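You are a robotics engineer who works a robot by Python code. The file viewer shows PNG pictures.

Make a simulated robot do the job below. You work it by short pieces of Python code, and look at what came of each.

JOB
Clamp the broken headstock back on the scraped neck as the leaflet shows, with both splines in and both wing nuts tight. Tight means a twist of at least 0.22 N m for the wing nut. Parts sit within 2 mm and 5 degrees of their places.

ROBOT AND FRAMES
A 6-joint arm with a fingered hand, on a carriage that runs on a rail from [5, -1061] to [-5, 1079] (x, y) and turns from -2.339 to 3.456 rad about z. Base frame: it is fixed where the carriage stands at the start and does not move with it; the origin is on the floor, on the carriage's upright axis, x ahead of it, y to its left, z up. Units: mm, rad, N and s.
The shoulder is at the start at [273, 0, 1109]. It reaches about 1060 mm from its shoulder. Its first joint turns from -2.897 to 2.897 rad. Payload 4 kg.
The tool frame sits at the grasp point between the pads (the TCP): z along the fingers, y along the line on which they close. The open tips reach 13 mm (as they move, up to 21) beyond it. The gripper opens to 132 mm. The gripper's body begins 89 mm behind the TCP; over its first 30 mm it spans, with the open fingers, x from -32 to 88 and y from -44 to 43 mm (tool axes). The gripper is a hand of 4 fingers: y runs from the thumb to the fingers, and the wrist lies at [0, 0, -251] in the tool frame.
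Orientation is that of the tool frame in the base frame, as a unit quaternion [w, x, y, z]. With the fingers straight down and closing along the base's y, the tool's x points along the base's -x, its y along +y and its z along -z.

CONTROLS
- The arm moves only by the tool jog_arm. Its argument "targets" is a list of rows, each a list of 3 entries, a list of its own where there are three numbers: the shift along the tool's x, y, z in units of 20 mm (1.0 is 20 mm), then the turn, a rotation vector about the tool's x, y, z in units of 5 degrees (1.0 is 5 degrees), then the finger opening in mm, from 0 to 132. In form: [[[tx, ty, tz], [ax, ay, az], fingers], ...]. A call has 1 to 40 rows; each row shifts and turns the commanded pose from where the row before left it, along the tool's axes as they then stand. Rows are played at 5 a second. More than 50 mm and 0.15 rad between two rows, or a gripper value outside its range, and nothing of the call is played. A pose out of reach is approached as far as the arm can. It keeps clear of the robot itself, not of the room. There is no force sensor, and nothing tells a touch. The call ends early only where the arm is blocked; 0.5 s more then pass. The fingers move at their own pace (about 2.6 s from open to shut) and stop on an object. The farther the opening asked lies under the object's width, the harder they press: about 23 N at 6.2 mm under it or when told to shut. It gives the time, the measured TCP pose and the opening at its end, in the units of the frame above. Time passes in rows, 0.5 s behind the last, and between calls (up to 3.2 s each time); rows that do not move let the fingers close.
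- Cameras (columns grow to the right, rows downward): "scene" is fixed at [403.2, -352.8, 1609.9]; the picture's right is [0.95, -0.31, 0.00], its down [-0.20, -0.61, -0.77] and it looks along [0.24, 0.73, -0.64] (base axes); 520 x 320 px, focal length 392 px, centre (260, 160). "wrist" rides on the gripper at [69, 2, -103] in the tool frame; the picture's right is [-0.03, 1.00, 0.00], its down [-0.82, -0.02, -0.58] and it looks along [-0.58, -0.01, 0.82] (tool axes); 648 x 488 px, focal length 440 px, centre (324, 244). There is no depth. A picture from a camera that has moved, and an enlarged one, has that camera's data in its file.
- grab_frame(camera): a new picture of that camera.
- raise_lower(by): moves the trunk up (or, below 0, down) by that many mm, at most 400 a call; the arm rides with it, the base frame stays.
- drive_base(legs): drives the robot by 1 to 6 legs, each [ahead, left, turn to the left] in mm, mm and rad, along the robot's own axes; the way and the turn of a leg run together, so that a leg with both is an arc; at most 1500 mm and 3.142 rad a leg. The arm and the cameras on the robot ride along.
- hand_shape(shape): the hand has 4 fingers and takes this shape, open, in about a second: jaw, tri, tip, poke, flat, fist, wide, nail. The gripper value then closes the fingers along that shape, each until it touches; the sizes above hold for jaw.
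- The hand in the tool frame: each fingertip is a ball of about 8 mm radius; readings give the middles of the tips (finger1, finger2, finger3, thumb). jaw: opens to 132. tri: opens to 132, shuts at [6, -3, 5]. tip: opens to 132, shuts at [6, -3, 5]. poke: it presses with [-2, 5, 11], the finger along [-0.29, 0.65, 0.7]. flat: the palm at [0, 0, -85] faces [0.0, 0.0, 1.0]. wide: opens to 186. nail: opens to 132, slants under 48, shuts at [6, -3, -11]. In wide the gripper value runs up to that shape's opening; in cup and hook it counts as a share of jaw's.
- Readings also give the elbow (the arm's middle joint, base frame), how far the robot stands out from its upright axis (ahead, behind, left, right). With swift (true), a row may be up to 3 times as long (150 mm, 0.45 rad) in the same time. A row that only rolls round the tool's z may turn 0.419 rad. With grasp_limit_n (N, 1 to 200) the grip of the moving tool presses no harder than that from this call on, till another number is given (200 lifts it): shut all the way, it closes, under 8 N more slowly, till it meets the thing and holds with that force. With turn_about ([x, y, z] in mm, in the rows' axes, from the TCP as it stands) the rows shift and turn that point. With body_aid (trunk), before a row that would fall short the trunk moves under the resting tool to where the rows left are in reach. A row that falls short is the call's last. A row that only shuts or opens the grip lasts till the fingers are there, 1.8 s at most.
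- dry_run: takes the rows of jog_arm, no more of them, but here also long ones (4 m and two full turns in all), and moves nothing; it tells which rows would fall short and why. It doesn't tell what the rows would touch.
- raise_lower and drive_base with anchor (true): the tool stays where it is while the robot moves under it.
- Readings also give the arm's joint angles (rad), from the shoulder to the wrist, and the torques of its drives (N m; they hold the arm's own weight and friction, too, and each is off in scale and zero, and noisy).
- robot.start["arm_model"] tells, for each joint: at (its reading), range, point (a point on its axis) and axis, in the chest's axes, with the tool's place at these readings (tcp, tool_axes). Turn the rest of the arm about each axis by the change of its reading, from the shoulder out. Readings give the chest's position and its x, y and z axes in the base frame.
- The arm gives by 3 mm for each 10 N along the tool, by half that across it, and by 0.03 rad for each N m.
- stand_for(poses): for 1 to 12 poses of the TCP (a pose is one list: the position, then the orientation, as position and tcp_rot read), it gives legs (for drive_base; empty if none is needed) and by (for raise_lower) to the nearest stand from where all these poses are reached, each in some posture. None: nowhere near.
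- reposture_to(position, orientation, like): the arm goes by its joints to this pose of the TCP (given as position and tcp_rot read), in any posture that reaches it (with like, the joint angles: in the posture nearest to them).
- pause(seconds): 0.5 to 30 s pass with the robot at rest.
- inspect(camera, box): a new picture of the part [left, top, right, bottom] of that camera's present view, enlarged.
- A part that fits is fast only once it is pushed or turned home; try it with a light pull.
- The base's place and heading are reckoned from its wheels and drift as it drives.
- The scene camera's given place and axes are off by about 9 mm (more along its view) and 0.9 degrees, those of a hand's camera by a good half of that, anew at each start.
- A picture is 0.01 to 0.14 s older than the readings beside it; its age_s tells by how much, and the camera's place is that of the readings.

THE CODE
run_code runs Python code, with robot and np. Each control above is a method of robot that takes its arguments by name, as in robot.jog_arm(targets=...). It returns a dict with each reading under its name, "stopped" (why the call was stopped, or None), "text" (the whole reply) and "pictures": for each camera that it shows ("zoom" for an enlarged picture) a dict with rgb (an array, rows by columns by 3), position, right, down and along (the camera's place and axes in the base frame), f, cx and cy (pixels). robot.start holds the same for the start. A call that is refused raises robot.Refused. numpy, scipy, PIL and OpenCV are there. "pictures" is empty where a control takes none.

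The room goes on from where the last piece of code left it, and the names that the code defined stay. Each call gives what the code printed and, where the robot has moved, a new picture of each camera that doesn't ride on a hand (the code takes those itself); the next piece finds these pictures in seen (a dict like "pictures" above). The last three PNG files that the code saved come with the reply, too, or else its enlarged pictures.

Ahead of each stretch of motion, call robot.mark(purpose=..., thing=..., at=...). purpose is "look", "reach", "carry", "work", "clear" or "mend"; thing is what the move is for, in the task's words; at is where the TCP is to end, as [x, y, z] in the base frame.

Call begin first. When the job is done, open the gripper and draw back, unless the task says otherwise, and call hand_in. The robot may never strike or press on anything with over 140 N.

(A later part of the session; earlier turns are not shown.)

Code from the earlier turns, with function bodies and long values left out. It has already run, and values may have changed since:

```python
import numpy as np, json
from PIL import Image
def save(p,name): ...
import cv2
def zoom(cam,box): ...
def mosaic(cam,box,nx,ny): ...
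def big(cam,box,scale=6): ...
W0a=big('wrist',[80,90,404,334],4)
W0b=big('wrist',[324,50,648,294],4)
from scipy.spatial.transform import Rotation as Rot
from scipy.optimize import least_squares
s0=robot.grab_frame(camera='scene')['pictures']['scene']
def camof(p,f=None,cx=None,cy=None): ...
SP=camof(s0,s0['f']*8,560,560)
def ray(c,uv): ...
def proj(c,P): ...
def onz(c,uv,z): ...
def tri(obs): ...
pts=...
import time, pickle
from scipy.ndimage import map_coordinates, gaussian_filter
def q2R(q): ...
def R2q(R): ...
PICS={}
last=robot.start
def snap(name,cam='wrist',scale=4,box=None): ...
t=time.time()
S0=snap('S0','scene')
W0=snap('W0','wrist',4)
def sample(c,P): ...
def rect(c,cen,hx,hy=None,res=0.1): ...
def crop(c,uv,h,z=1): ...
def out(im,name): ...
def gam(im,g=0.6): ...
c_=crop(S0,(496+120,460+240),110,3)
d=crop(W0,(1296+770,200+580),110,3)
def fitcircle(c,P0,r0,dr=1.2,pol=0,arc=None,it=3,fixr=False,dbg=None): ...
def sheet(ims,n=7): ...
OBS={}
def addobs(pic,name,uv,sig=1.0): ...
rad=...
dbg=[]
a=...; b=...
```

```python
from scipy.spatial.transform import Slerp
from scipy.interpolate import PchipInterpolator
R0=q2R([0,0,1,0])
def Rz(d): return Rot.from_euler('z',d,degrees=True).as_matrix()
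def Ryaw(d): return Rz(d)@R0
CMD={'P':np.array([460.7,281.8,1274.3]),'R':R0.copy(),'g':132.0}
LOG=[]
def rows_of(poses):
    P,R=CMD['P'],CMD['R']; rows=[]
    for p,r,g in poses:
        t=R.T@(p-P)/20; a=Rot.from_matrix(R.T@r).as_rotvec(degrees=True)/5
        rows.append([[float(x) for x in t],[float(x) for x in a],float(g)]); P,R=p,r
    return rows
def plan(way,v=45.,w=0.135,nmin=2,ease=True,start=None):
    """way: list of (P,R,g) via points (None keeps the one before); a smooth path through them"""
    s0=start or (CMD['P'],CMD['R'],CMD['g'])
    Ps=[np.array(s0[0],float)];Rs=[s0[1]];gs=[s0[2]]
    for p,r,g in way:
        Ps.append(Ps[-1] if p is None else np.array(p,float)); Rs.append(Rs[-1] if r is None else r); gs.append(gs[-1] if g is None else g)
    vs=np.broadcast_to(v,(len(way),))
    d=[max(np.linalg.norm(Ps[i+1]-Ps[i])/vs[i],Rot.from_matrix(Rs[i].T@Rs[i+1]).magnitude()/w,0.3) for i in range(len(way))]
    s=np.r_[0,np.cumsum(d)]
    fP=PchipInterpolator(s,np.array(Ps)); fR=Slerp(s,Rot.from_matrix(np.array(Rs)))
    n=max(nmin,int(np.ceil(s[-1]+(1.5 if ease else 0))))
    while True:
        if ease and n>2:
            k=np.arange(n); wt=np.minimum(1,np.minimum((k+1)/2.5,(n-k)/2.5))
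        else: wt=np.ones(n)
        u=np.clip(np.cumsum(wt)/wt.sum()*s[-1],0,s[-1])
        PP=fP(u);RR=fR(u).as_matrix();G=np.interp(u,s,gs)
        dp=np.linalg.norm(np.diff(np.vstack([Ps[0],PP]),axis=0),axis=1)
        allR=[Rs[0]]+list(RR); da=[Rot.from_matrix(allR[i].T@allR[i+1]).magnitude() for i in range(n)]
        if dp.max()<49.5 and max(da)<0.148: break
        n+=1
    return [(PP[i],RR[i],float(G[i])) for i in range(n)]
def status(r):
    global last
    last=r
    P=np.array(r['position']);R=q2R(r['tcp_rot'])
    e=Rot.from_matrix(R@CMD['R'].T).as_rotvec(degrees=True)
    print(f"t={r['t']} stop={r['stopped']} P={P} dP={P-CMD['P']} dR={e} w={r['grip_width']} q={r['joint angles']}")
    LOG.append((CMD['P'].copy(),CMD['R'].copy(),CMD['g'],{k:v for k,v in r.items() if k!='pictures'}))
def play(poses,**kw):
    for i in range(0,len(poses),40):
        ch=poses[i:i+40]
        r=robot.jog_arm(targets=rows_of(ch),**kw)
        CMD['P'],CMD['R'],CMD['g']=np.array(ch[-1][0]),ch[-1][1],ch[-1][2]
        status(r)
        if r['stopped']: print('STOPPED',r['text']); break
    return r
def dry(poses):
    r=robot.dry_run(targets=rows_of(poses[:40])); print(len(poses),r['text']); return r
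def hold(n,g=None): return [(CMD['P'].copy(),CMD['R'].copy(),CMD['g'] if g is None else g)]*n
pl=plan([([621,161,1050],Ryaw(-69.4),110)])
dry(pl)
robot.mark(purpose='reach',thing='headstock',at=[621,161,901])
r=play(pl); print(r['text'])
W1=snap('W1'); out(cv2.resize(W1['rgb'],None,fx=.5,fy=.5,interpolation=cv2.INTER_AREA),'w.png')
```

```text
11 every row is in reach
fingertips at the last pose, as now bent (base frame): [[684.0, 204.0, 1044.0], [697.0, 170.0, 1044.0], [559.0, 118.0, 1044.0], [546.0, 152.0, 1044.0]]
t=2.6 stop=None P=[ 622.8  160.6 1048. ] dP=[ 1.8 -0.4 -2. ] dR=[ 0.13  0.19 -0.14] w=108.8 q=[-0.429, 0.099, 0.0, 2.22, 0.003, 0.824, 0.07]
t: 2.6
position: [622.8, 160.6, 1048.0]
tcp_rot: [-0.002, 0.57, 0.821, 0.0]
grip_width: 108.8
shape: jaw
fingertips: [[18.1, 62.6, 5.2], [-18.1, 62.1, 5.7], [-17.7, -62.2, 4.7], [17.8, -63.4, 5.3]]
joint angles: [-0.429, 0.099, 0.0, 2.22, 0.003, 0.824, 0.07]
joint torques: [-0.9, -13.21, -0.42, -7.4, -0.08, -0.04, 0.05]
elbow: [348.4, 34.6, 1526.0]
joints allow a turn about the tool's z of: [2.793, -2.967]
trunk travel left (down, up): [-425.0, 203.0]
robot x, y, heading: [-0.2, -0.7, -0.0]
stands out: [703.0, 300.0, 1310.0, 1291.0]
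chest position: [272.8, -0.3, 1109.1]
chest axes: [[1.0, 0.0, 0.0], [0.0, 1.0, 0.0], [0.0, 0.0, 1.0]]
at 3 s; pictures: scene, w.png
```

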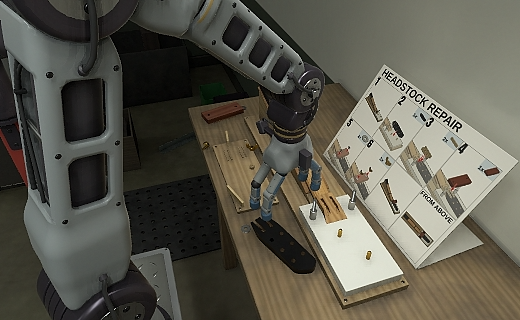

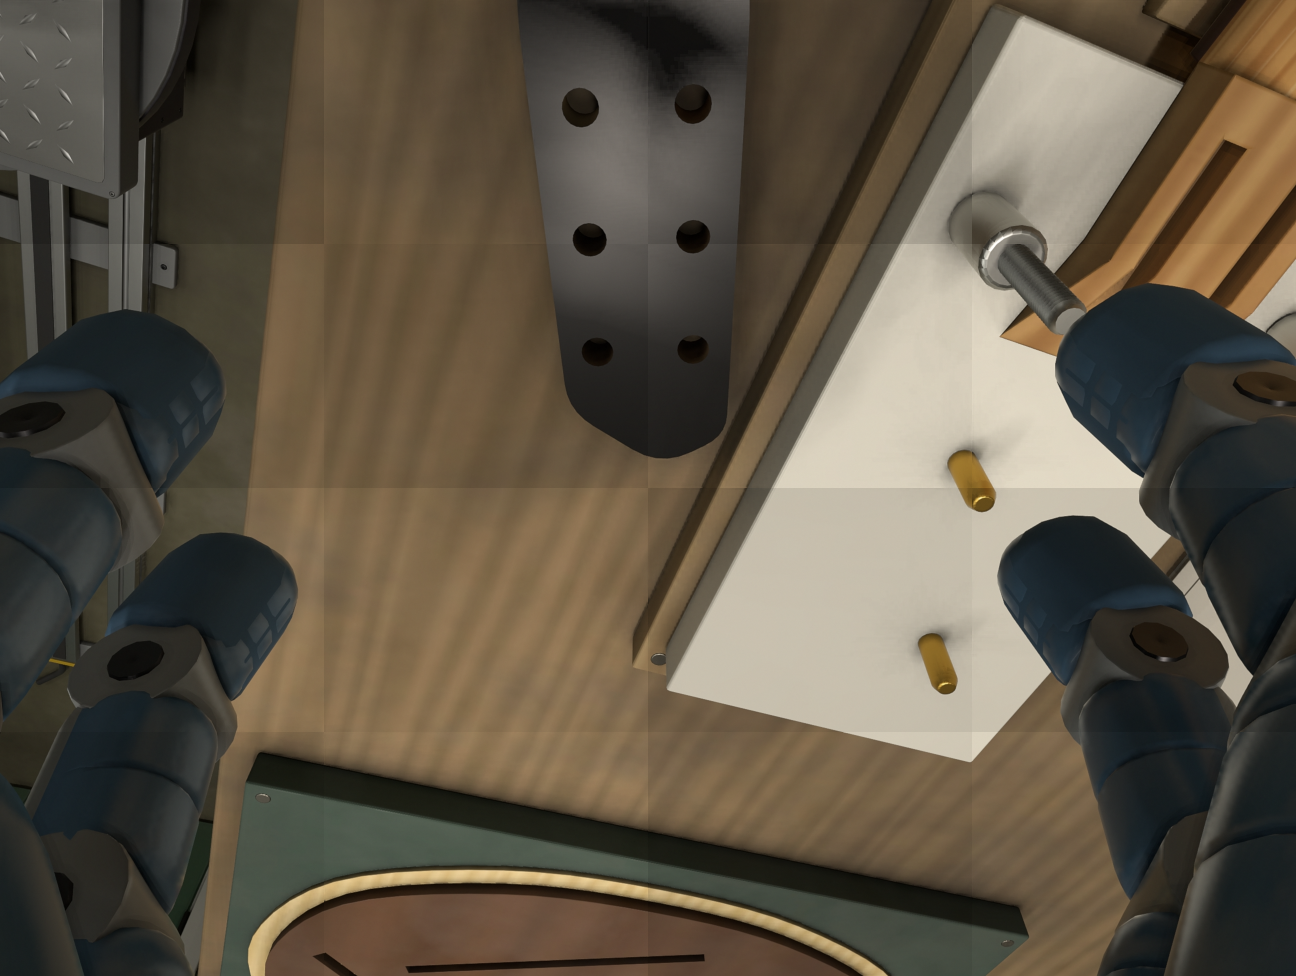

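```python
def Rc(c): 
    M=np.stack([c['right'],c['down'],c['along']],1); u,_,vt=np.linalg.svd(M); return u@vt
for n in ['W0','W1']:
    c=PICS[n]; print(c['R'].T@(c['position']-c['tcp']), (c['R'].T@Rc(c)).round(4).tolist())
for c in PICS.values():
    if 'nomP' not in c: c['nomP']=c['position'].copy(); c['nomR']=Rc(c)
man={'h1':(580,107),'h2':(693,104),'h3':(589,239),'h4':(693,236),'h5':(597,351),'h6':(692,349),'pin1':(983,503),'pin2':(946,687),'studL':(1071,321)}
zs={'pin1':946,'pin2':946,'studL':984}
dbg=[]
for k,uv in man.items():
    P0=onz(W1,np.array(uv)*2,zs.get(k,902))
    Pc,r,res=fitcircle(W1,P0,{'pin1':2.6,'pin2':2.6,'studL':3}.get(k,5),dr=0.7,dbg=dbg); print(k,Pc,round(r,2),round(res,3))
    addobs('W1',k,proj(W1,Pc))
out(sheet(dbg,5),'dbg.png')
# corners
cor={'plNL':{'S0':(873+120,932+240),'W0':(320+824,360+559),'W1':(2*1023,2*17)},
'plFL':{'W0':(320+55,360+578),'W1':(2*668,2*689)},
'plFR':{'W0':(320+177,360+886),'W1':(2*971,2*761)},
'scarfL':{'S0':(1093+120,1072+240),'W0':(320+612,360+667),'W1':(2*1000,2*337)},
'scarfR':{'S0':(1260+120,1027+240),'W0':(320+636,360+793)},
'slLa':{'S0':(1043+120,872+240),'W0':(320+811,360+724),'W1':(2*1224,2*139)},
'slLb':{'S0':(1062+120,867+240),'W0':(320+813,360+738),'W1':(2*1246,2*149)},
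}
def gridcrop(c,uv,h=20,z=6,g=0.8):
    im=gam(crop(c,uv,h,z),g).copy(); m=h*z
    du=(np.array(uv)-np.round(uv))*z
    x,y=int(round(m+du[0])),int(round(m+du[1]))
    for a,b in (((x-14,y),(x-4,y)),((x+4,y),(x+14,y)),((x,y-14),(x,y-4)),((x,y+4),(x,y+14))): cv2.line(im,a,b,(255,0,0),1)
    return im
ims=[]
for k,d in cor.items():
    for n,uv in d.items():
        im=gridcrop(PICS[n],uv); cv2.putText(im,k+' '+n,(2,12),0,.45,(0,255,255),1); ims.append(im)
out(sheet(ims,6),'dbg2.png')
```

```text
[  69.1    1.6 -103.4] [[-0.0271, -0.8161, -0.5773], [0.9996, -0.0221, -0.0157], [0.0, -0.5775, 0.8164]]
[  69.22    1.12 -105.18] [[-0.0266, -0.8158, -0.5777], [0.9996, -0.0215, -0.0157], [0.0004, -0.5779, 0.8161]]
h1 [599.21 169.99 902.  ] 4.93 0.015
h2 [627.43 180.63 902.  ] 4.94 0.004
h3 [611.96 136.19 902.  ] 4.91 0.018
h4 [640.15 146.83 902.  ] 4.91 0.014
h5 [624.68 102.43 902.  ] 4.92 0.015
h6 [652.84 113.08 902.  ] 4.92 0.016
pin1 [741.05 113.99 946.  ] 3.02 0.038
pin2 [770.49  41.37 946.  ] 2.96 0.035
studL [707.41 181.21 984.  ] 3.07 0.016
at 3 s; pictures: dbg.png, dbg2.png
```

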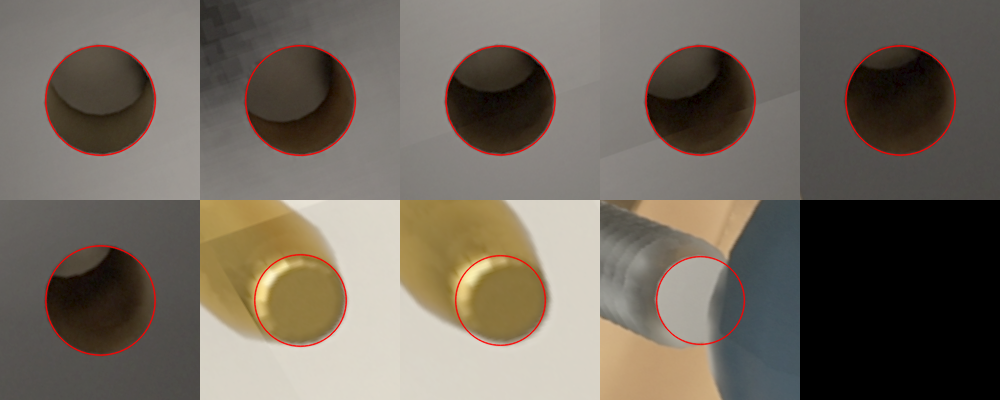

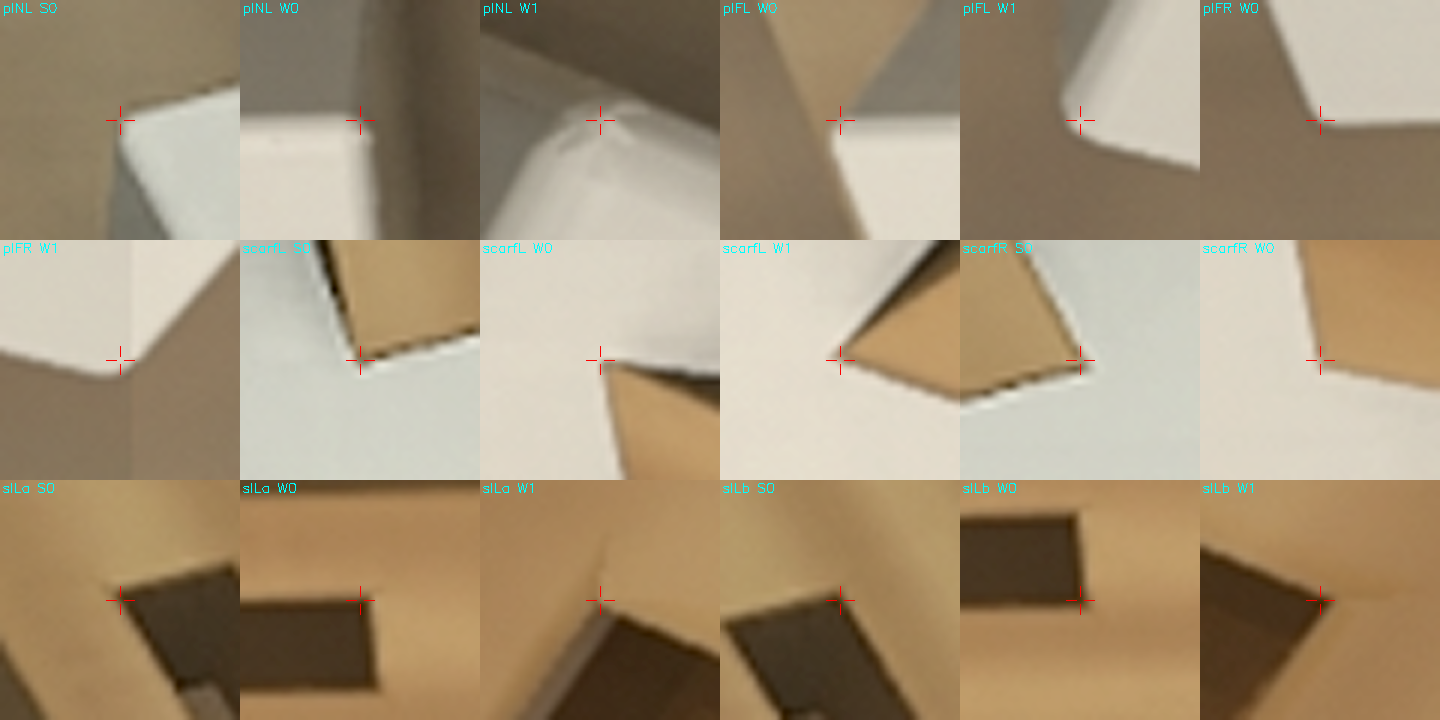

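```python
r=robot.grab_frame(camera='wrist'); print({k:v for k,v in r.items() if k!='pictures'}, r['pictures']['wrist']['position'],W1['nomP'])
MP=np.array([69.1,1.9,-103.2])
_a=np.array([-0.5773,-0.0157,0.8164]);_a/=np.linalg.norm(_a);_r=np.array([-0.0271,0.9996,0.]);_r-=_a*(_r@_a);_r/=np.linalg.norm(_r)
MR=np.stack([_r,np.cross(_a,_r),_a],1)
def prep(c):
    if 'nomP' not in c: c['nomP']=c['position'].copy(); c['nomR']=Rc(c)
    if c['cam']=='wrist':
        c['TR']=c['nomR']@MR.T; c['TP']=c['nomP']-c['TR']@MP
for c in PICS.values(): prep(c)
print(W0['TP'],W1['TP'],CMD['P'],Rot.from_matrix(W1['TR']@CMD['R'].T).as_rotvec(degrees=True))
fix={('scarfL','S0'):(0,.5),('scarfL','W0'):(.5,0),('scarfL','W1'):(-.5,-.5),('scarfR','S0'):(1,1),('scarfR','W0'):(0,0),('slLa','S0'):(-.5,-.5),('slLa','W0'):(1.5,-.5),('slLa','W1'):(0,0),('slLb','S0'):(0,-1),('slLb','W0'):(.7,.7),('slLb','W1'):(2.5,0)}
for (k,n),d in fix.items(): addobs(n,k,np.array(cor[k][n])+d,1.2)
# better pin / stud tops
def refit(pic,k,r0,z,d=(0,0),dr=0.35,dbg=None,sig=1.0,**kw):
    c=PICS[pic]; P0=onz(c,OBS[(pic,k)][0],z)+np.r_[d,0]
    Pc,r,res=fitcircle(c,P0,r0,dr=dr,dbg=dbg,**kw); addobs(pic,k,proj(c,Pc),sig); return Pc,r
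dbg=[]
print(refit('W0','studR',2.95,988.5,(1.4,-.3),dbg=dbg,fixr=True))
for k in ['pin1','pin2']:
    print(refit('W0',k,2.45,951.5,(0.35,0),dbg=dbg,fixr=True,sig=1.5),refit('W1',k,2.45,946,(0.1,-.1),dbg=dbg,fixr=True,sig=2),refit('S0',k,2.45,951.5,dbg=dbg,fixr=True,sig=1.5))
print(refit('W1','studL',3.0,984,dbg=dbg,fixr=True,arc=(60,300),sig=2))
out(sheet(dbg,4),'dbg.png')
CAL={'m':np.zeros(6),'s':np.zeros(6),'d':{}}
PT={}
def pose_of(c,m,s,d):
    if c['cam']=='scene':
        return c['nomP']+s[:3],Rot.from_rotvec(s[3:]).as_matrix()@c['nomR'],None,None
    TR=Rot.from_rotvec(d[3:]).as_matrix()@c['TR']; TP=c['TP']+d[:3]
    return TP+TR@(MP+m[:3]),TR@Rot.from_rotvec(m[3:]).as_matrix()@MR,TP,TR
def apply(c):
    prep(c)
    P,R,TP,TR=pose_of(c,CAL['m'],CAL['s'],CAL['d'].get(c['name'],np.zeros(6)))
    c['position'],c['right'],c['down'],c['along']=P,R[:,0],R[:,1],R[:,2]; c['tP'],c['tR']=TP,TR
    return c
SAMEZ=[['h1','h2','h3','h4','h5','h6'],['scr1','scr2','scr3','scr4'],['pin1','pin2'],['studL','studR'],['scarfL','scarfR'],['slLa','slLb']]
DIST=[]
def BA(verbose=True,sp=0.5,sr=0.0015):
    cnt={}
    for (p,k) in OBS: cnt.setdefault(k,[]).append(p)
    names=[k for k in cnt if len(cnt[k])>1]
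    wp=sorted({p for (p,k) in OBS if PICS[p]['cam']=='wrist' and k in names})
    for c in PICS.values(): apply(c)
    X0=[PT[k] if k in PT else tri([(PICS[p],OBS[(p,k)][0]) for p in cnt[k]])[0] for k in names]
    x0=np.r_[CAL['m'],CAL['s'],np.concatenate([CAL['d'].get(p,np.zeros(6)) for p in wp]),np.concatenate(X0)]
    ix={k:i for i,k in enumerate(names)}; byp={}
    for (p,k),(uv,sg) in OBS.items():
        if k in ix: byp.setdefault(p,[]).append((ix[k],uv[0],uv[1],sg))
    byp={p:np.array(v) for p,v in byp.items()}
    def f(x,det=False):
        m,s=x[:6],x[6:12];D=x[12:12+6*len(wp)].reshape(-1,6);X=x[12+6*len(wp):].reshape(-1,3)
        res=[m[:3]/3.5,m[3:]/0.006,s[:3]/6,s[3:]/0.01,(D[:,:3]/sp).ravel(),(D[:,3:]/sr).ravel()]; dd={}
        for p,v in byp.items():
            c=PICS[p];P,R,_,_=pose_of(c,m,s,D[wp.index(p)] if p in wp else None)
            q=(X[v[:,0].astype(int)]-P)@R
            e=np.stack([c['cx']+c['f']*q[:,0]/q[:,2]-v[:,1],c['cy']+c['f']*q[:,1]/q[:,2]-v[:,2]],1)
            dd[p]=e; e=e/v[:,3:4]/0.6; res.append((np.sign(e)*np.sqrt(8*(np.sqrt(1+e*e/4)-1))).ravel())
        for g in SAMEZ:
            z=np.array([X[ix[k],2] for k in g if k in ix])
            if len(z)>1: res.append((z-z.mean())/0.05)
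        for a,b,d_,sg in DIST: res.append([(np.linalg.norm(X[ix[a]]-X[ix[b]])-d_)/sg])
        return dd if det else np.concatenate(res)
    sol=least_squares(f,x0,x_scale='jac'); x=sol.x
    sd=np.sqrt(np.diag(np.linalg.pinv(sol.jac.T@sol.jac)))
    CAL['m'],CAL['s']=x[:6],x[6:12]
    for i,p in enumerate(wp): CAL['d'][p]=x[12+6*i:18+6*i]
    X=x[12+6*len(wp):].reshape(-1,3); SD=sd[12+6*len(wp):].reshape(-1,3)
    for k in names: PT[k]=X[ix[k]].copy()
    for c in PICS.values(): apply(c)
    print('cost',round(sol.cost,1),'mount',x[:3],np.degrees(x[3:6]),'sd',sd[:3],np.degrees(sd[3:6]),'scene',x[6:9],np.degrees(x[9:12]))
    dd=f(x,True)
    for p in byp:
        e=np.linalg.norm(dd[p],axis=1); j=e.argmax()
        if verbose or p==wp[-1]: print(p,'rms',round(float(np.sqrt((e**2).mean())),2),'worst',names[int(byp[p][j,0])],round(e[j],1),(CAL['d'][p][:3],np.degrees(CAL['d'][p][3:])) if p in wp else '')
    if verbose:
        for k in names: print(k,PT[k],SD[ix[k]])
BA()
D=lambda a,b:round(float(np.linalg.norm(PT[a]-PT[b])),2)
print(D('h1','h2'),D('h1','h5'),D('h1','h6'),D('pin1','pin2'),D('studL','studR'),D('scr1','scr2'),D('scr1','scr3'))
```

```text
{'stopped': None, 'text': 'taken', 'taken': ''} [ 600.   225.6 1153.4] [ 600.   225.6 1153.4]
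[ 460.4  282.  1275. ] [ 622.04  160.38 1050.01] [ 621.  161. 1050.] [ 0.1   0.2  -0.11]
(array([803.33, 185.31, 988.5 ]), 2.95)
(array([737.74, 118.71, 951.5 ]), 2.45) (array([741.28, 113.61, 946.  ]), 2.45) (array([743.85, 120.65, 951.5 ]), 2.45)
(array([767.57,  47.22, 951.5 ]), 2.45) (array([770.74,  41.  , 946.  ]), 2.45) (array([772.93,  49.44, 951.5 ]), 2.45)
(array([707.35, 181.27, 984.  ]), 3.0)
cost 10.1 mount [ 3.21 -1.07  2.19] [-0.14 -0.29 -0.06] sd [1.26 1.32 3.08] [0.12 0.11 0.27] scene [-8.26 -5.54  6.44] [-0.27  0.04  0.09]
S0 rms 0.27 worst slLa 0.7 
W0 rms 0.35 worst pin2 0.8 (array([ 0.04, -0.08, -0.19]), array([ 0.05,  0.01, -0.12]))
W1 rms 0.38 worst pin2 1.0 (array([0.02, 0.12, 0.14]), array([-0.04,  0.02,  0.13]))
washA [554.6  233.93 887.71] [1.15 1.09 3.53]
scr1 [557.39 293.69 895.9 ] [1.31 1.2  3.52]
scr2 [649.31 293.72 895.91] [1.5  1.45 3.53]
scr3 [557.39 555.85 895.91] [2.31 1.9  3.53]
scr4 [649.42 555.91 895.91] [2.4  2.1  3.53]
pin1 [738.   117.69 948.27] [1.48 1.57 3.4 ]
pin2 [767.69  45.93 948.27] [1.63 1.71 3.4 ]
studL [703.26 184.68 986.68] [1.43 1.46 3.36]
studR [803.1  184.7  986.68] [1.76 1.86 3.36]
h1 [598.09 171.96 901.88] [1.11 1.12 3.47]
h2 [626.09 182.62 901.88] [1.2  1.21 3.47]
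h3 [610.88 138.35 901.88] [1.11 1.14 3.47]
h4 [638.88 149.01 901.88] [1.2  1.23 3.47]
h5 [623.66 104.74 901.88] [1.14 1.17 3.47]
h6 [651.65 115.4  901.88] [1.22 1.26 3.47]
scarfL [726.17 158.13 925.83] [1.47 1.54 3.45]
scarfR [779.87 158.24 925.83] [1.67 1.77 3.46]
slLa [738.58 222.59 941.54] [1.6  1.64 3.45]
slLb [745.08 222.55 941.55] [1.62 1.66 3.45]
29.96 71.92 77.9 77.66 99.84 91.92 262.16
at 3 s; pictures: dbg.png
```

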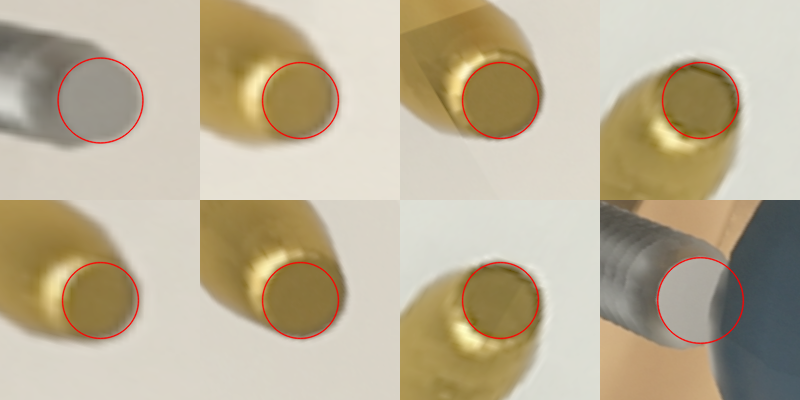

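```python
def snap(name,cam='wrist',scale=4,box=None):
    if box is None: box=[0,0,648,488] if cam=='wrist' else [175,60,435,300]
    if cam=='scene': scale=8
    p=big(cam,box,scale)
    c=camof(p); c['rgb']=p['rgb']; c['cam']=cam; c['name']=name
    c['tcp']=np.array(last['position'],float); c['R']=q2R(last['tcp_rot']); c['tips']=np.array(last['fingertips'],float); c['w']=last['grip_width']
    c['cP'],c['cR']=CMD['P'].copy(),CMD['R'].copy()
    PICS[name]=c; apply(c); return c
S1=snap('S1','scene',box=[220,150,350,270])
def sphere_outline(c,P,r,n=60):
    d=P-c['position'];L=np.linalg.norm(d);d=d/L
    a=np.cross(d,[0.3,0.5,0.8]);a/=np.linalg.norm(a);b=np.cross(d,a)
    th=np.linspace(0,2*np.pi,n); rr=r*np.sqrt(1-(r/L)**2)
    return proj(c,P-d*r*r/L+rr*(np.outer(np.cos(th),a)+np.outer(np.sin(th),b)))
def poly(im,uv,col=(255,0,0),closed=False,z=1,off=(0,0),t=1):
    cv2.polylines(im,[np.round((((np.asarray(uv)-off)*z)-.5)*16).astype(np.int32)],closed,col,t,cv2.LINE_AA,4)
tipsW=W1['tP']+np.array([[18,62.5,5],[-18,62.5,5],[-18,-62.5,5],[18,-62.5,5]])@W1['tR'].T
im=gam(cv2.resize(S1['rgb'],None,fx=1.5,fy=1.5,interpolation=cv2.INTER_CUBIC),.7).copy()
for P in tipsW: poly(im,sphere_outline(S1,P,8),z=1.5)
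out(im[:1000,100:1400],'a.png')
im=gam(W1['rgb'],.6).copy()
for P in tipsW: poly(im,sphere_outline(W1,P,8),t=2)
out(cv2.resize(im[450:1550],None,fx=.6,fy=.6,interpolation=cv2.INTER_AREA),'b.png')
```

```text
at 3 s; pictures: a.png, b.png
```

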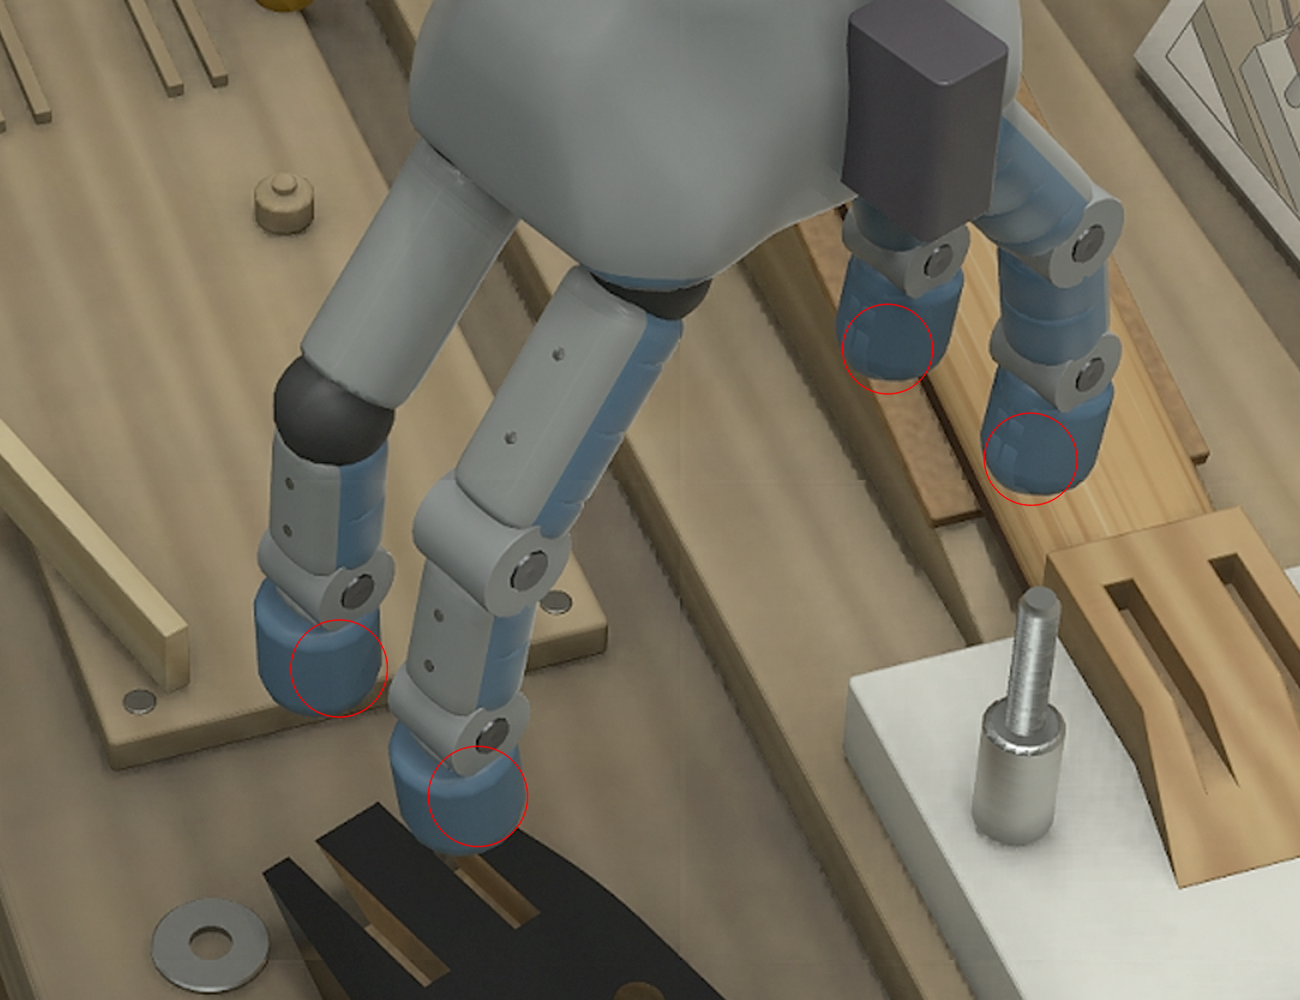

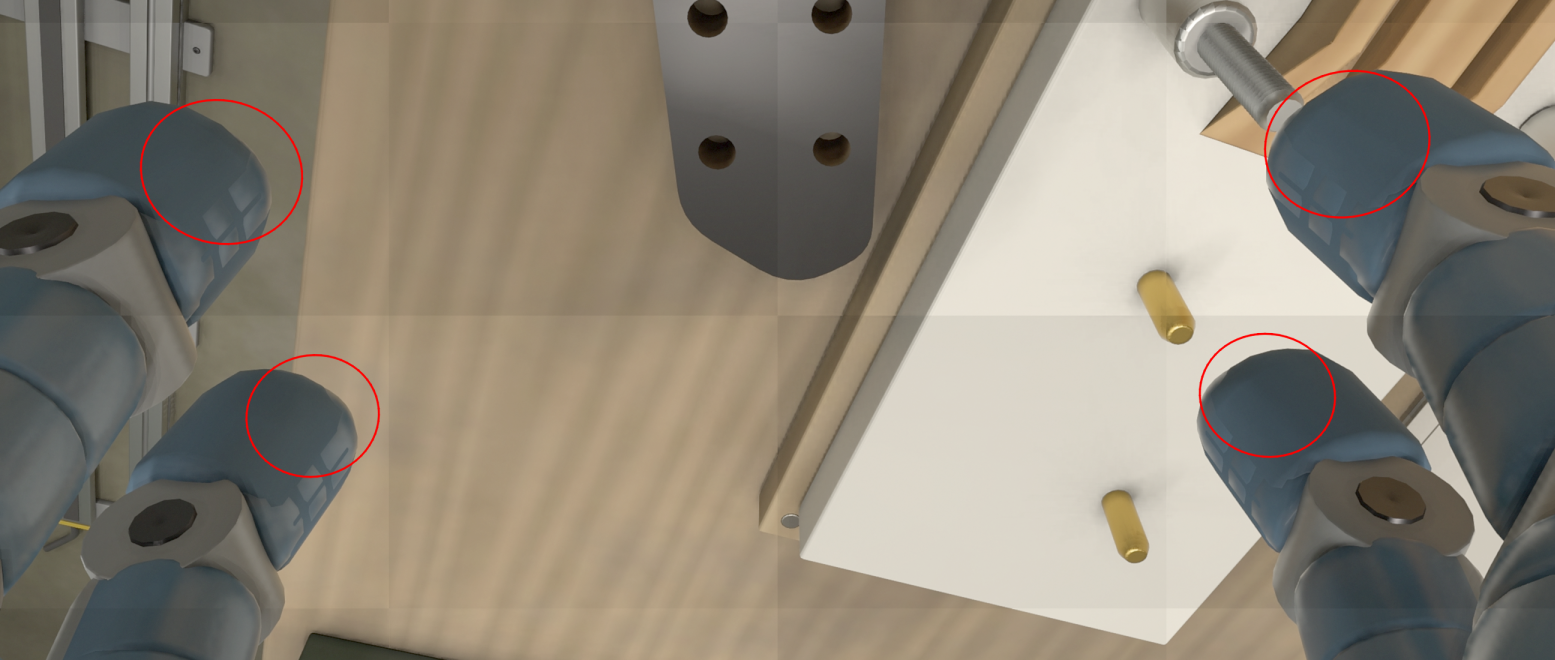

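```python
def fitcirc3(c,P0,e1,e2,r0,dr=0.8,arc=None,it=3,fixr=False,dbg=None,pol=0):
    P=np.array(P0,float); r=r0; H,W=c['rgb'].shape[:2]
    for k in range(it):
        th=np.linspace(0,2*np.pi,90,endpoint=False) if arc is None else np.radians(np.linspace(arc[0],arc[1],60))
        d=dr if k==0 else dr*0.6
        rs=np.arange(r-d,r+d,0.02)
        Q=P+np.outer(np.cos(th),rs)[...,None]*e1+np.outer(np.sin(th),rs)[...,None]*e2
        uv=proj(c,Q); ok=((uv[...,0]>2)&(uv[...,0]<W-2)&(uv[...,1]>2)&(uv[...,1]<H-2)).all(1)
        s=gaussian_filter(sample(c,Q).astype(float),(0.01,5,0),mode='nearest')
        g=np.gradient(s,axis=1); g=np.linalg.norm(g,axis=2) if pol==0 else pol*g.sum(2)
        i=g.argmax(1); w=g.max(1); w=np.clip(w/np.median(w),0,1)*ok
        E=np.stack([rs[i]*np.cos(th),rs[i]*np.sin(th)],1)
        f=lambda x:(np.hypot(E[:,0]-x[0],E[:,1]-x[1])-(r0 if fixr else x[2]))*w
        x=least_squares(f,[0,0,r],loss='cauchy',f_scale=0.08).x
        P=P+x[0]*e1+x[1]*e2; r=r0 if fixr else x[2]
    if dbg is not None:
        th=np.linspace(0,2*np.pi,60); uv=proj(c,P+r*(np.outer(np.cos(th),e1)+np.outer(np.sin(th),e2))); u0=np.round(proj(c,P))
        h=int(np.abs(uv-u0).max()*1.5)+2; im=cv2.resize(gam(crop(c,u0,h),.6),(240,240),interpolation=cv2.INTER_CUBIC); poly(im,uv,z=120/h,off=u0-h); dbg.append(im)
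    return P,r
def onplane(c,uv,P,n):
    o,d=ray(c,uv); return o+d*((P-o)@n)/(d@n)
TR,TP=W1['tR'],W1['tP']
hp={('W1',1,-1):(33/.6,233/.6+450),('W1',-1,-1):(162/.6,521/.6+450),('W1',-1,1):(1391/.6,497/.6+450),('W1',1,1):(1523/.6,193/.6+450),
    ('S1',1,-1):(459/1.5,591/1.5),('S1',-1,-1):(592/1.5,735/1.5),('S1',1,1):(1038/1.5,260/1.5),('S1',-1,1):(1190/1.5,374/1.5)}
dbg=[];HOBS=[]
for (n,sx,sy),uv in hp.items():
    c=PICS[n]; e=9.5 if n=='W1' else -9.5
    P0=onplane(c,uv,TP+TR[:,0]*(18*sx+e),TR[:,0])
    P,r=fitcirc3(c,P0,TR[:,1],TR[:,2],3.4,dr=0.6,dbg=dbg)
    print(n,sx,sy,TR.T@(P-TP),round(r,2)); HOBS.append((n,'W1',sx,sy,proj(c,P)))
out(sheet(dbg,4),'dbg.png')
```

```text
W1 1 -1 [ 27.5  -63.56 -23.99] 3.69
W1 -1 -1 [ -8.5  -65.95 -22.89] 3.37
W1 -1 1 [ -8.5   62.45 -23.25] 3.35
W1 1 1 [ 27.5   62.6  -23.13] 3.06
S1 1 -1 [  8.5  -66.2  -23.02] 3.43
S1 -1 -1 [-27.5  -68.05 -21.11] 3.45
S1 1 1 [  8.5   62.85 -22.44] 3.43
S1 -1 1 [-27.5   63.78 -21.31] 3.46
at 3 s; pictures: dbg.png
```

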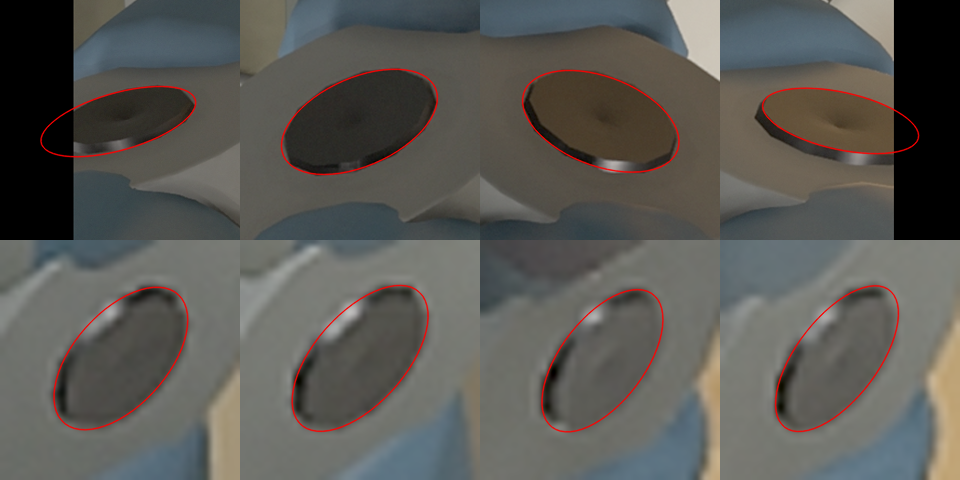

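```python
HP=[(n,w,sx,sy,uv) for (n,w,sx,sy,uv) in HOBS if sx==-1]
PRI=[]   # extra priors: functions of (m,s)
def BA(verbose=True,sp=0.5,sr=0.0015,show=None):
    cnt={}
    for (p,k) in OBS: cnt.setdefault(k,[]).append(p)
    names=[k for k in cnt if len(cnt[k])>1]
    wp=[p for p in PICS if PICS[p]['cam']=='wrist' and any((p,k) in OBS for k in names)]
    for c in PICS.values(): apply(c)
    X0=[PT[k] if k in PT else tri([(PICS[p],OBS[(p,k)][0]) for p in cnt[k]])[0] for k in names]
    x0=np.r_[CAL['m'],CAL['s'],np.concatenate([CAL['d'].get(p,np.zeros(6)) for p in wp]),np.concatenate(X0),CAL.get('h',[9.5,65,-22])]
    ix={k:i for i,k in enumerate(names)}; byp={}
    for (p,k),(uv,sg) in OBS.items():
        if k in ix: byp.setdefault(p,[]).append((ix[k],uv[0],uv[1],sg))
    byp={p:np.array(v) for p,v in byp.items()}
    n0=12+6*len(wp)
    def f(x,det=False):
        m,s=x[:6],x[6:12];D=x[12:n0].reshape(-1,6);X=x[n0:-3].reshape(-1,3);h=x[-3:]
        SP_=np.array([PICS[p].get('sp',sp) for p in wp])[:,None];SR_=np.array([PICS[p].get('sr',sr) for p in wp])[:,None]
        res=[m[:3]/3.5,m[3:]/0.006,s[:3]/6,s[3:]/0.01,(D[:,:3]/SP_).ravel(),(D[:,3:]/SR_).ravel()]; dd={}
        for p,v in byp.items():
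            c=PICS[p];P,R,_,_=pose_of(c,m,s,D[wp.index(p)] if p in wp else None)
            q=(X[v[:,0].astype(int)]-P)@R
            e=np.stack([c['cx']+c['f']*q[:,0]/q[:,2]-v[:,1],c['cy']+c['f']*q[:,1]/q[:,2]-v[:,2]],1)
            dd[p]=e; e=e/v[:,3:4]/0.6; res.append((np.sign(e)*np.sqrt(8*(np.sqrt(1+e*e/4)-1))).ravel())
        for n,w,sx,sy,uv in HP:
            _,_,TP,TR=pose_of(PICS[w],m,s,D[wp.index(w)]); c=PICS[n]
            P,R,_,_=pose_of(c,m,s,D[wp.index(w)])
            q=(TP+TR@np.array([18*sx+(h[0] if n==w else -h[0]),sy*h[1],h[2]])-P)@R
            res.append((q[:2]-q[2]*(uv-[c['cx'],c['cy']])/c['f'])/0.4)
        for g in SAMEZ:
            z=np.array([X[ix[k],2] for k in g if k in ix])
            if len(z)>1: res.append((z-z.mean())/0.05)
        for a,b,d_,sg in DIST: res.append([(np.linalg.norm(X[ix[a]]-X[ix[b]])-d_)/sg])
        for pf in PRI: res.append(np.atleast_1d(pf(m,s,lambda k:X[ix[k]])))
        return dd if det else np.concatenate(res)
    sol=least_squares(f,x0,x_scale='jac',max_nfev=30); x=sol.x
    sd=np.sqrt(np.diag(np.linalg.pinv(sol.jac.T@sol.jac)))
    CAL['m'],CAL['s'],CAL['h']=x[:6],x[6:12],x[-3:]
    for i,p in enumerate(wp): CAL['d'][p]=x[12+6*i:18+6*i]
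    X=x[n0:-3].reshape(-1,3); SD=sd[n0:-3].reshape(-1,3)
    for k in names: PT[k]=X[ix[k]].copy()
    for c in PICS.values(): apply(c)
    print('cost',round(sol.cost,1),'mount',x[:3],np.degrees(x[3:6]),'sd',sd[:3],np.degrees(sd[3:6]),'scene',x[6:9],np.degrees(x[9:12]),'h',x[-3:])
    dd=f(x,True)
    for p in byp:
        e=np.linalg.norm(dd[p],axis=1); j=e.argmax()
        if verbose or p==wp[-1] or e[j]>4: print(p,'rms',round(float(np.sqrt((e**2).mean())),2),'worst',names[int(byp[p][j,0])],round(e[j],1),(CAL['d'][p][:3],np.degrees(CAL['d'][p][3:])) if p in wp else '')
    for k in names:
        if (verbose and show is None) or (show and k in show): print(k,PT[k],SD[ix[k]])
DIST[:]=[('h1','h2',30,.05),('h1','h5',72,.05),('h2','h6',72,.05),('studL','studR',100,.1),('pin1','pin2',78,.15)]
BA()
def gridrect(c,cen,hx,hy,res=0.15,step=10,g=0.7):
    im=gam(rect(c,cen,hx,hy,res),g).copy(); ov=im.copy()
    for x in np.arange(np.ceil((cen[0]-hx)/step)*step,cen[0]+hx,step):
        u=int(round((x-cen[0]+hx)/res-.5)); cv2.line(ov,(u,0),(u,im.shape[0]),(0,255,255),1); cv2.putText(im,'%d'%x,(u+2,12),0,.4,(0,255,255),1);cv2.putText(ov,'%d'%x,(u+2,12),0,.4,(0,255,255),1)
    for y in np.arange(np.ceil((cen[1]-hy)/step)*step,cen[1]+hy,step):
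        v=int(round((cen[1]+hy-y)/res-.5)); cv2.line(ov,(0,v),(im.shape[1],v),(0,255,255),1); cv2.putText(im,'%d'%y,(2,v-2),0,.4,(0,255,255),1);cv2.putText(ov,'%d'%y,(2,v-2),0,.4,(0,255,255),1)
    return cv2.addWeighted(im,.7,ov,.3,0)
zt=PT['h1'][2]
out(np.hstack([gridrect(c,[620,160,zt],85,100,.2) for c in (W0,W1)]),'a.png')
```

```text
cost 12.4 mount [4.34 0.38 2.68] [-0.11 -0.36 -0.19] sd [0.34 0.43 3.04] [0.1  0.09 0.15] scene [-6.44 -5.04  7.6 ] [-0.32  0.06  0.24] h [  8.15  66.11 -20.27]
S0 rms 0.29 worst slLa 0.6 
W0 rms 0.37 worst pin2 0.9 (array([ 0.47, -0.16, -0.23]), array([ 0.03, -0.02, -0.11]))
W1 rms 0.45 worst pin2 1.3 (array([-0.42,  0.2 ,  0.18]), array([-0.01,  0.02,  0.13]))
washA [554.94 235.26 886.92] [0.57 0.58 3.09]
scr1 [557.57 295.11 895.09] [0.62 0.59 3.1 ]
scr2 [649.66 295.36 895.09] [0.66 0.63 3.1 ]
scr3 [556.85 557.43 895.09] [1.14 0.93 3.1 ]
scr4 [649.02 557.78 895.09] [1.2  0.95 3.1 ]
pin1 [738.92 119.37 947.65] [0.56 0.68 3.1 ]
pin2 [768.93  47.43 947.65] [0.64 0.74 3.1 ]
studL [703.99 186.35 986.07] [0.5  0.6  3.09]
studR [804.   186.6  986.07] [0.52 0.8  3.09]
h1 [598.7  173.3  901.14] [0.52 0.55 3.08]
h2 [626.71 184.04 901.15] [0.52 0.56 3.08]
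h3 [611.58 139.68 901.15] [0.52 0.56 3.08]
h4 [639.6  150.42 901.15] [0.52 0.57 3.08]
h5 [624.46 106.06 901.15] [0.55 0.57 3.08]
h6 [652.48 116.8  901.15] [0.54 0.58 3.08]
scarfL [727.   159.78 925.15] [0.53 0.67 3.1 ]
scarfR [780.83 159.99 925.15] [0.59 0.78 3.1 ]
slLa [739.27 224.37 940.83] [0.56 0.69 3.1 ]
slLb [745.78 224.34 940.83] [0.56 0.7  3.1 ]
at 3 s; pictures: a.png
```

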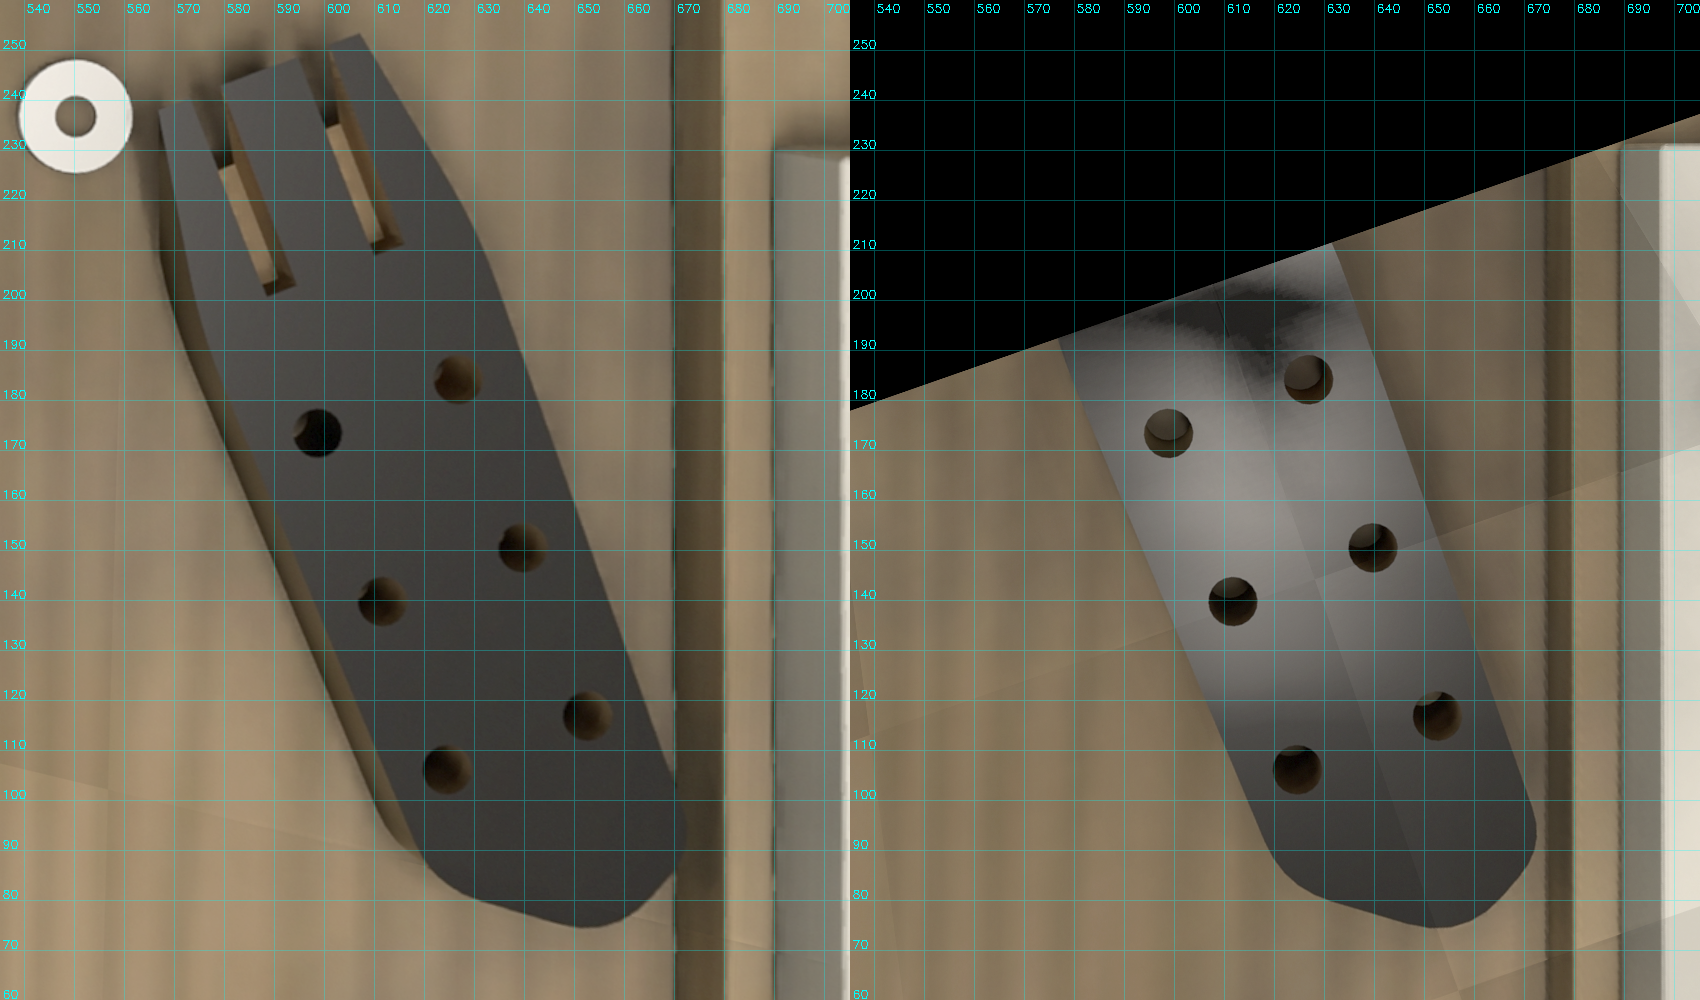

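```python
c12=(PT['h1']+PT['h2'])/2; c56=(PT['h5']+PT['h6'])/2; u=(c56-c12)/np.linalg.norm(c56-c12)
ang=np.degrees(np.arctan2(u[0],-u[1])); G=c12+u*10; G[2]=900.5; print(ang,G)
bias=W1['tP']-CMD['P']; print(bias)
Gc=G-np.array([0.6,-0.4,0])
robot.mark(purpose='reach',thing='headstock',at=G.tolist())
pl=plan([(Gc+[0,0,45],Ryaw(ang-90),68),(Gc,None,68)],v=[30,15])
r=play(pl)
W2=snap('W2'); print(W2['TP']-CMD['P'],W2['tips'])
def half(c,name='w.png',g=0.8): out(gam(cv2.resize(c['rgb'],None,fx=1296/c['rgb'].shape[1],fy=1296/c['rgb'].shape[1],interpolation=cv2.INTER_AREA),g),name)
half(W2)
S2=snap('S2','scene',box=[235,190,365,270]); out(gam(S2['rgb'],.7),'s.png')
```

```text
20.967158452593694 [616.28 169.33 900.5 ]
[ 0.62 -0.42  0.18]
t=4.7 stop=None P=[616.3 169.7 899.4] dP=[ 0.62 -0.03 -1.1 ] dR=[-0.06  0.32  0.06] w=67.3 q=[-0.457, 0.405, 0.0, 2.347, 0.002, 0.393, 0.089]
[ 0.15 -0.32  0.39] [[ 17.5  40.8   4.2]
 [-18.4  41.6   5.3]
 [-17.8 -40.7   4.9]
 [ 18.3 -41.7   5.9]]
at 5 s; pictures: scene, w.png, s.png
```

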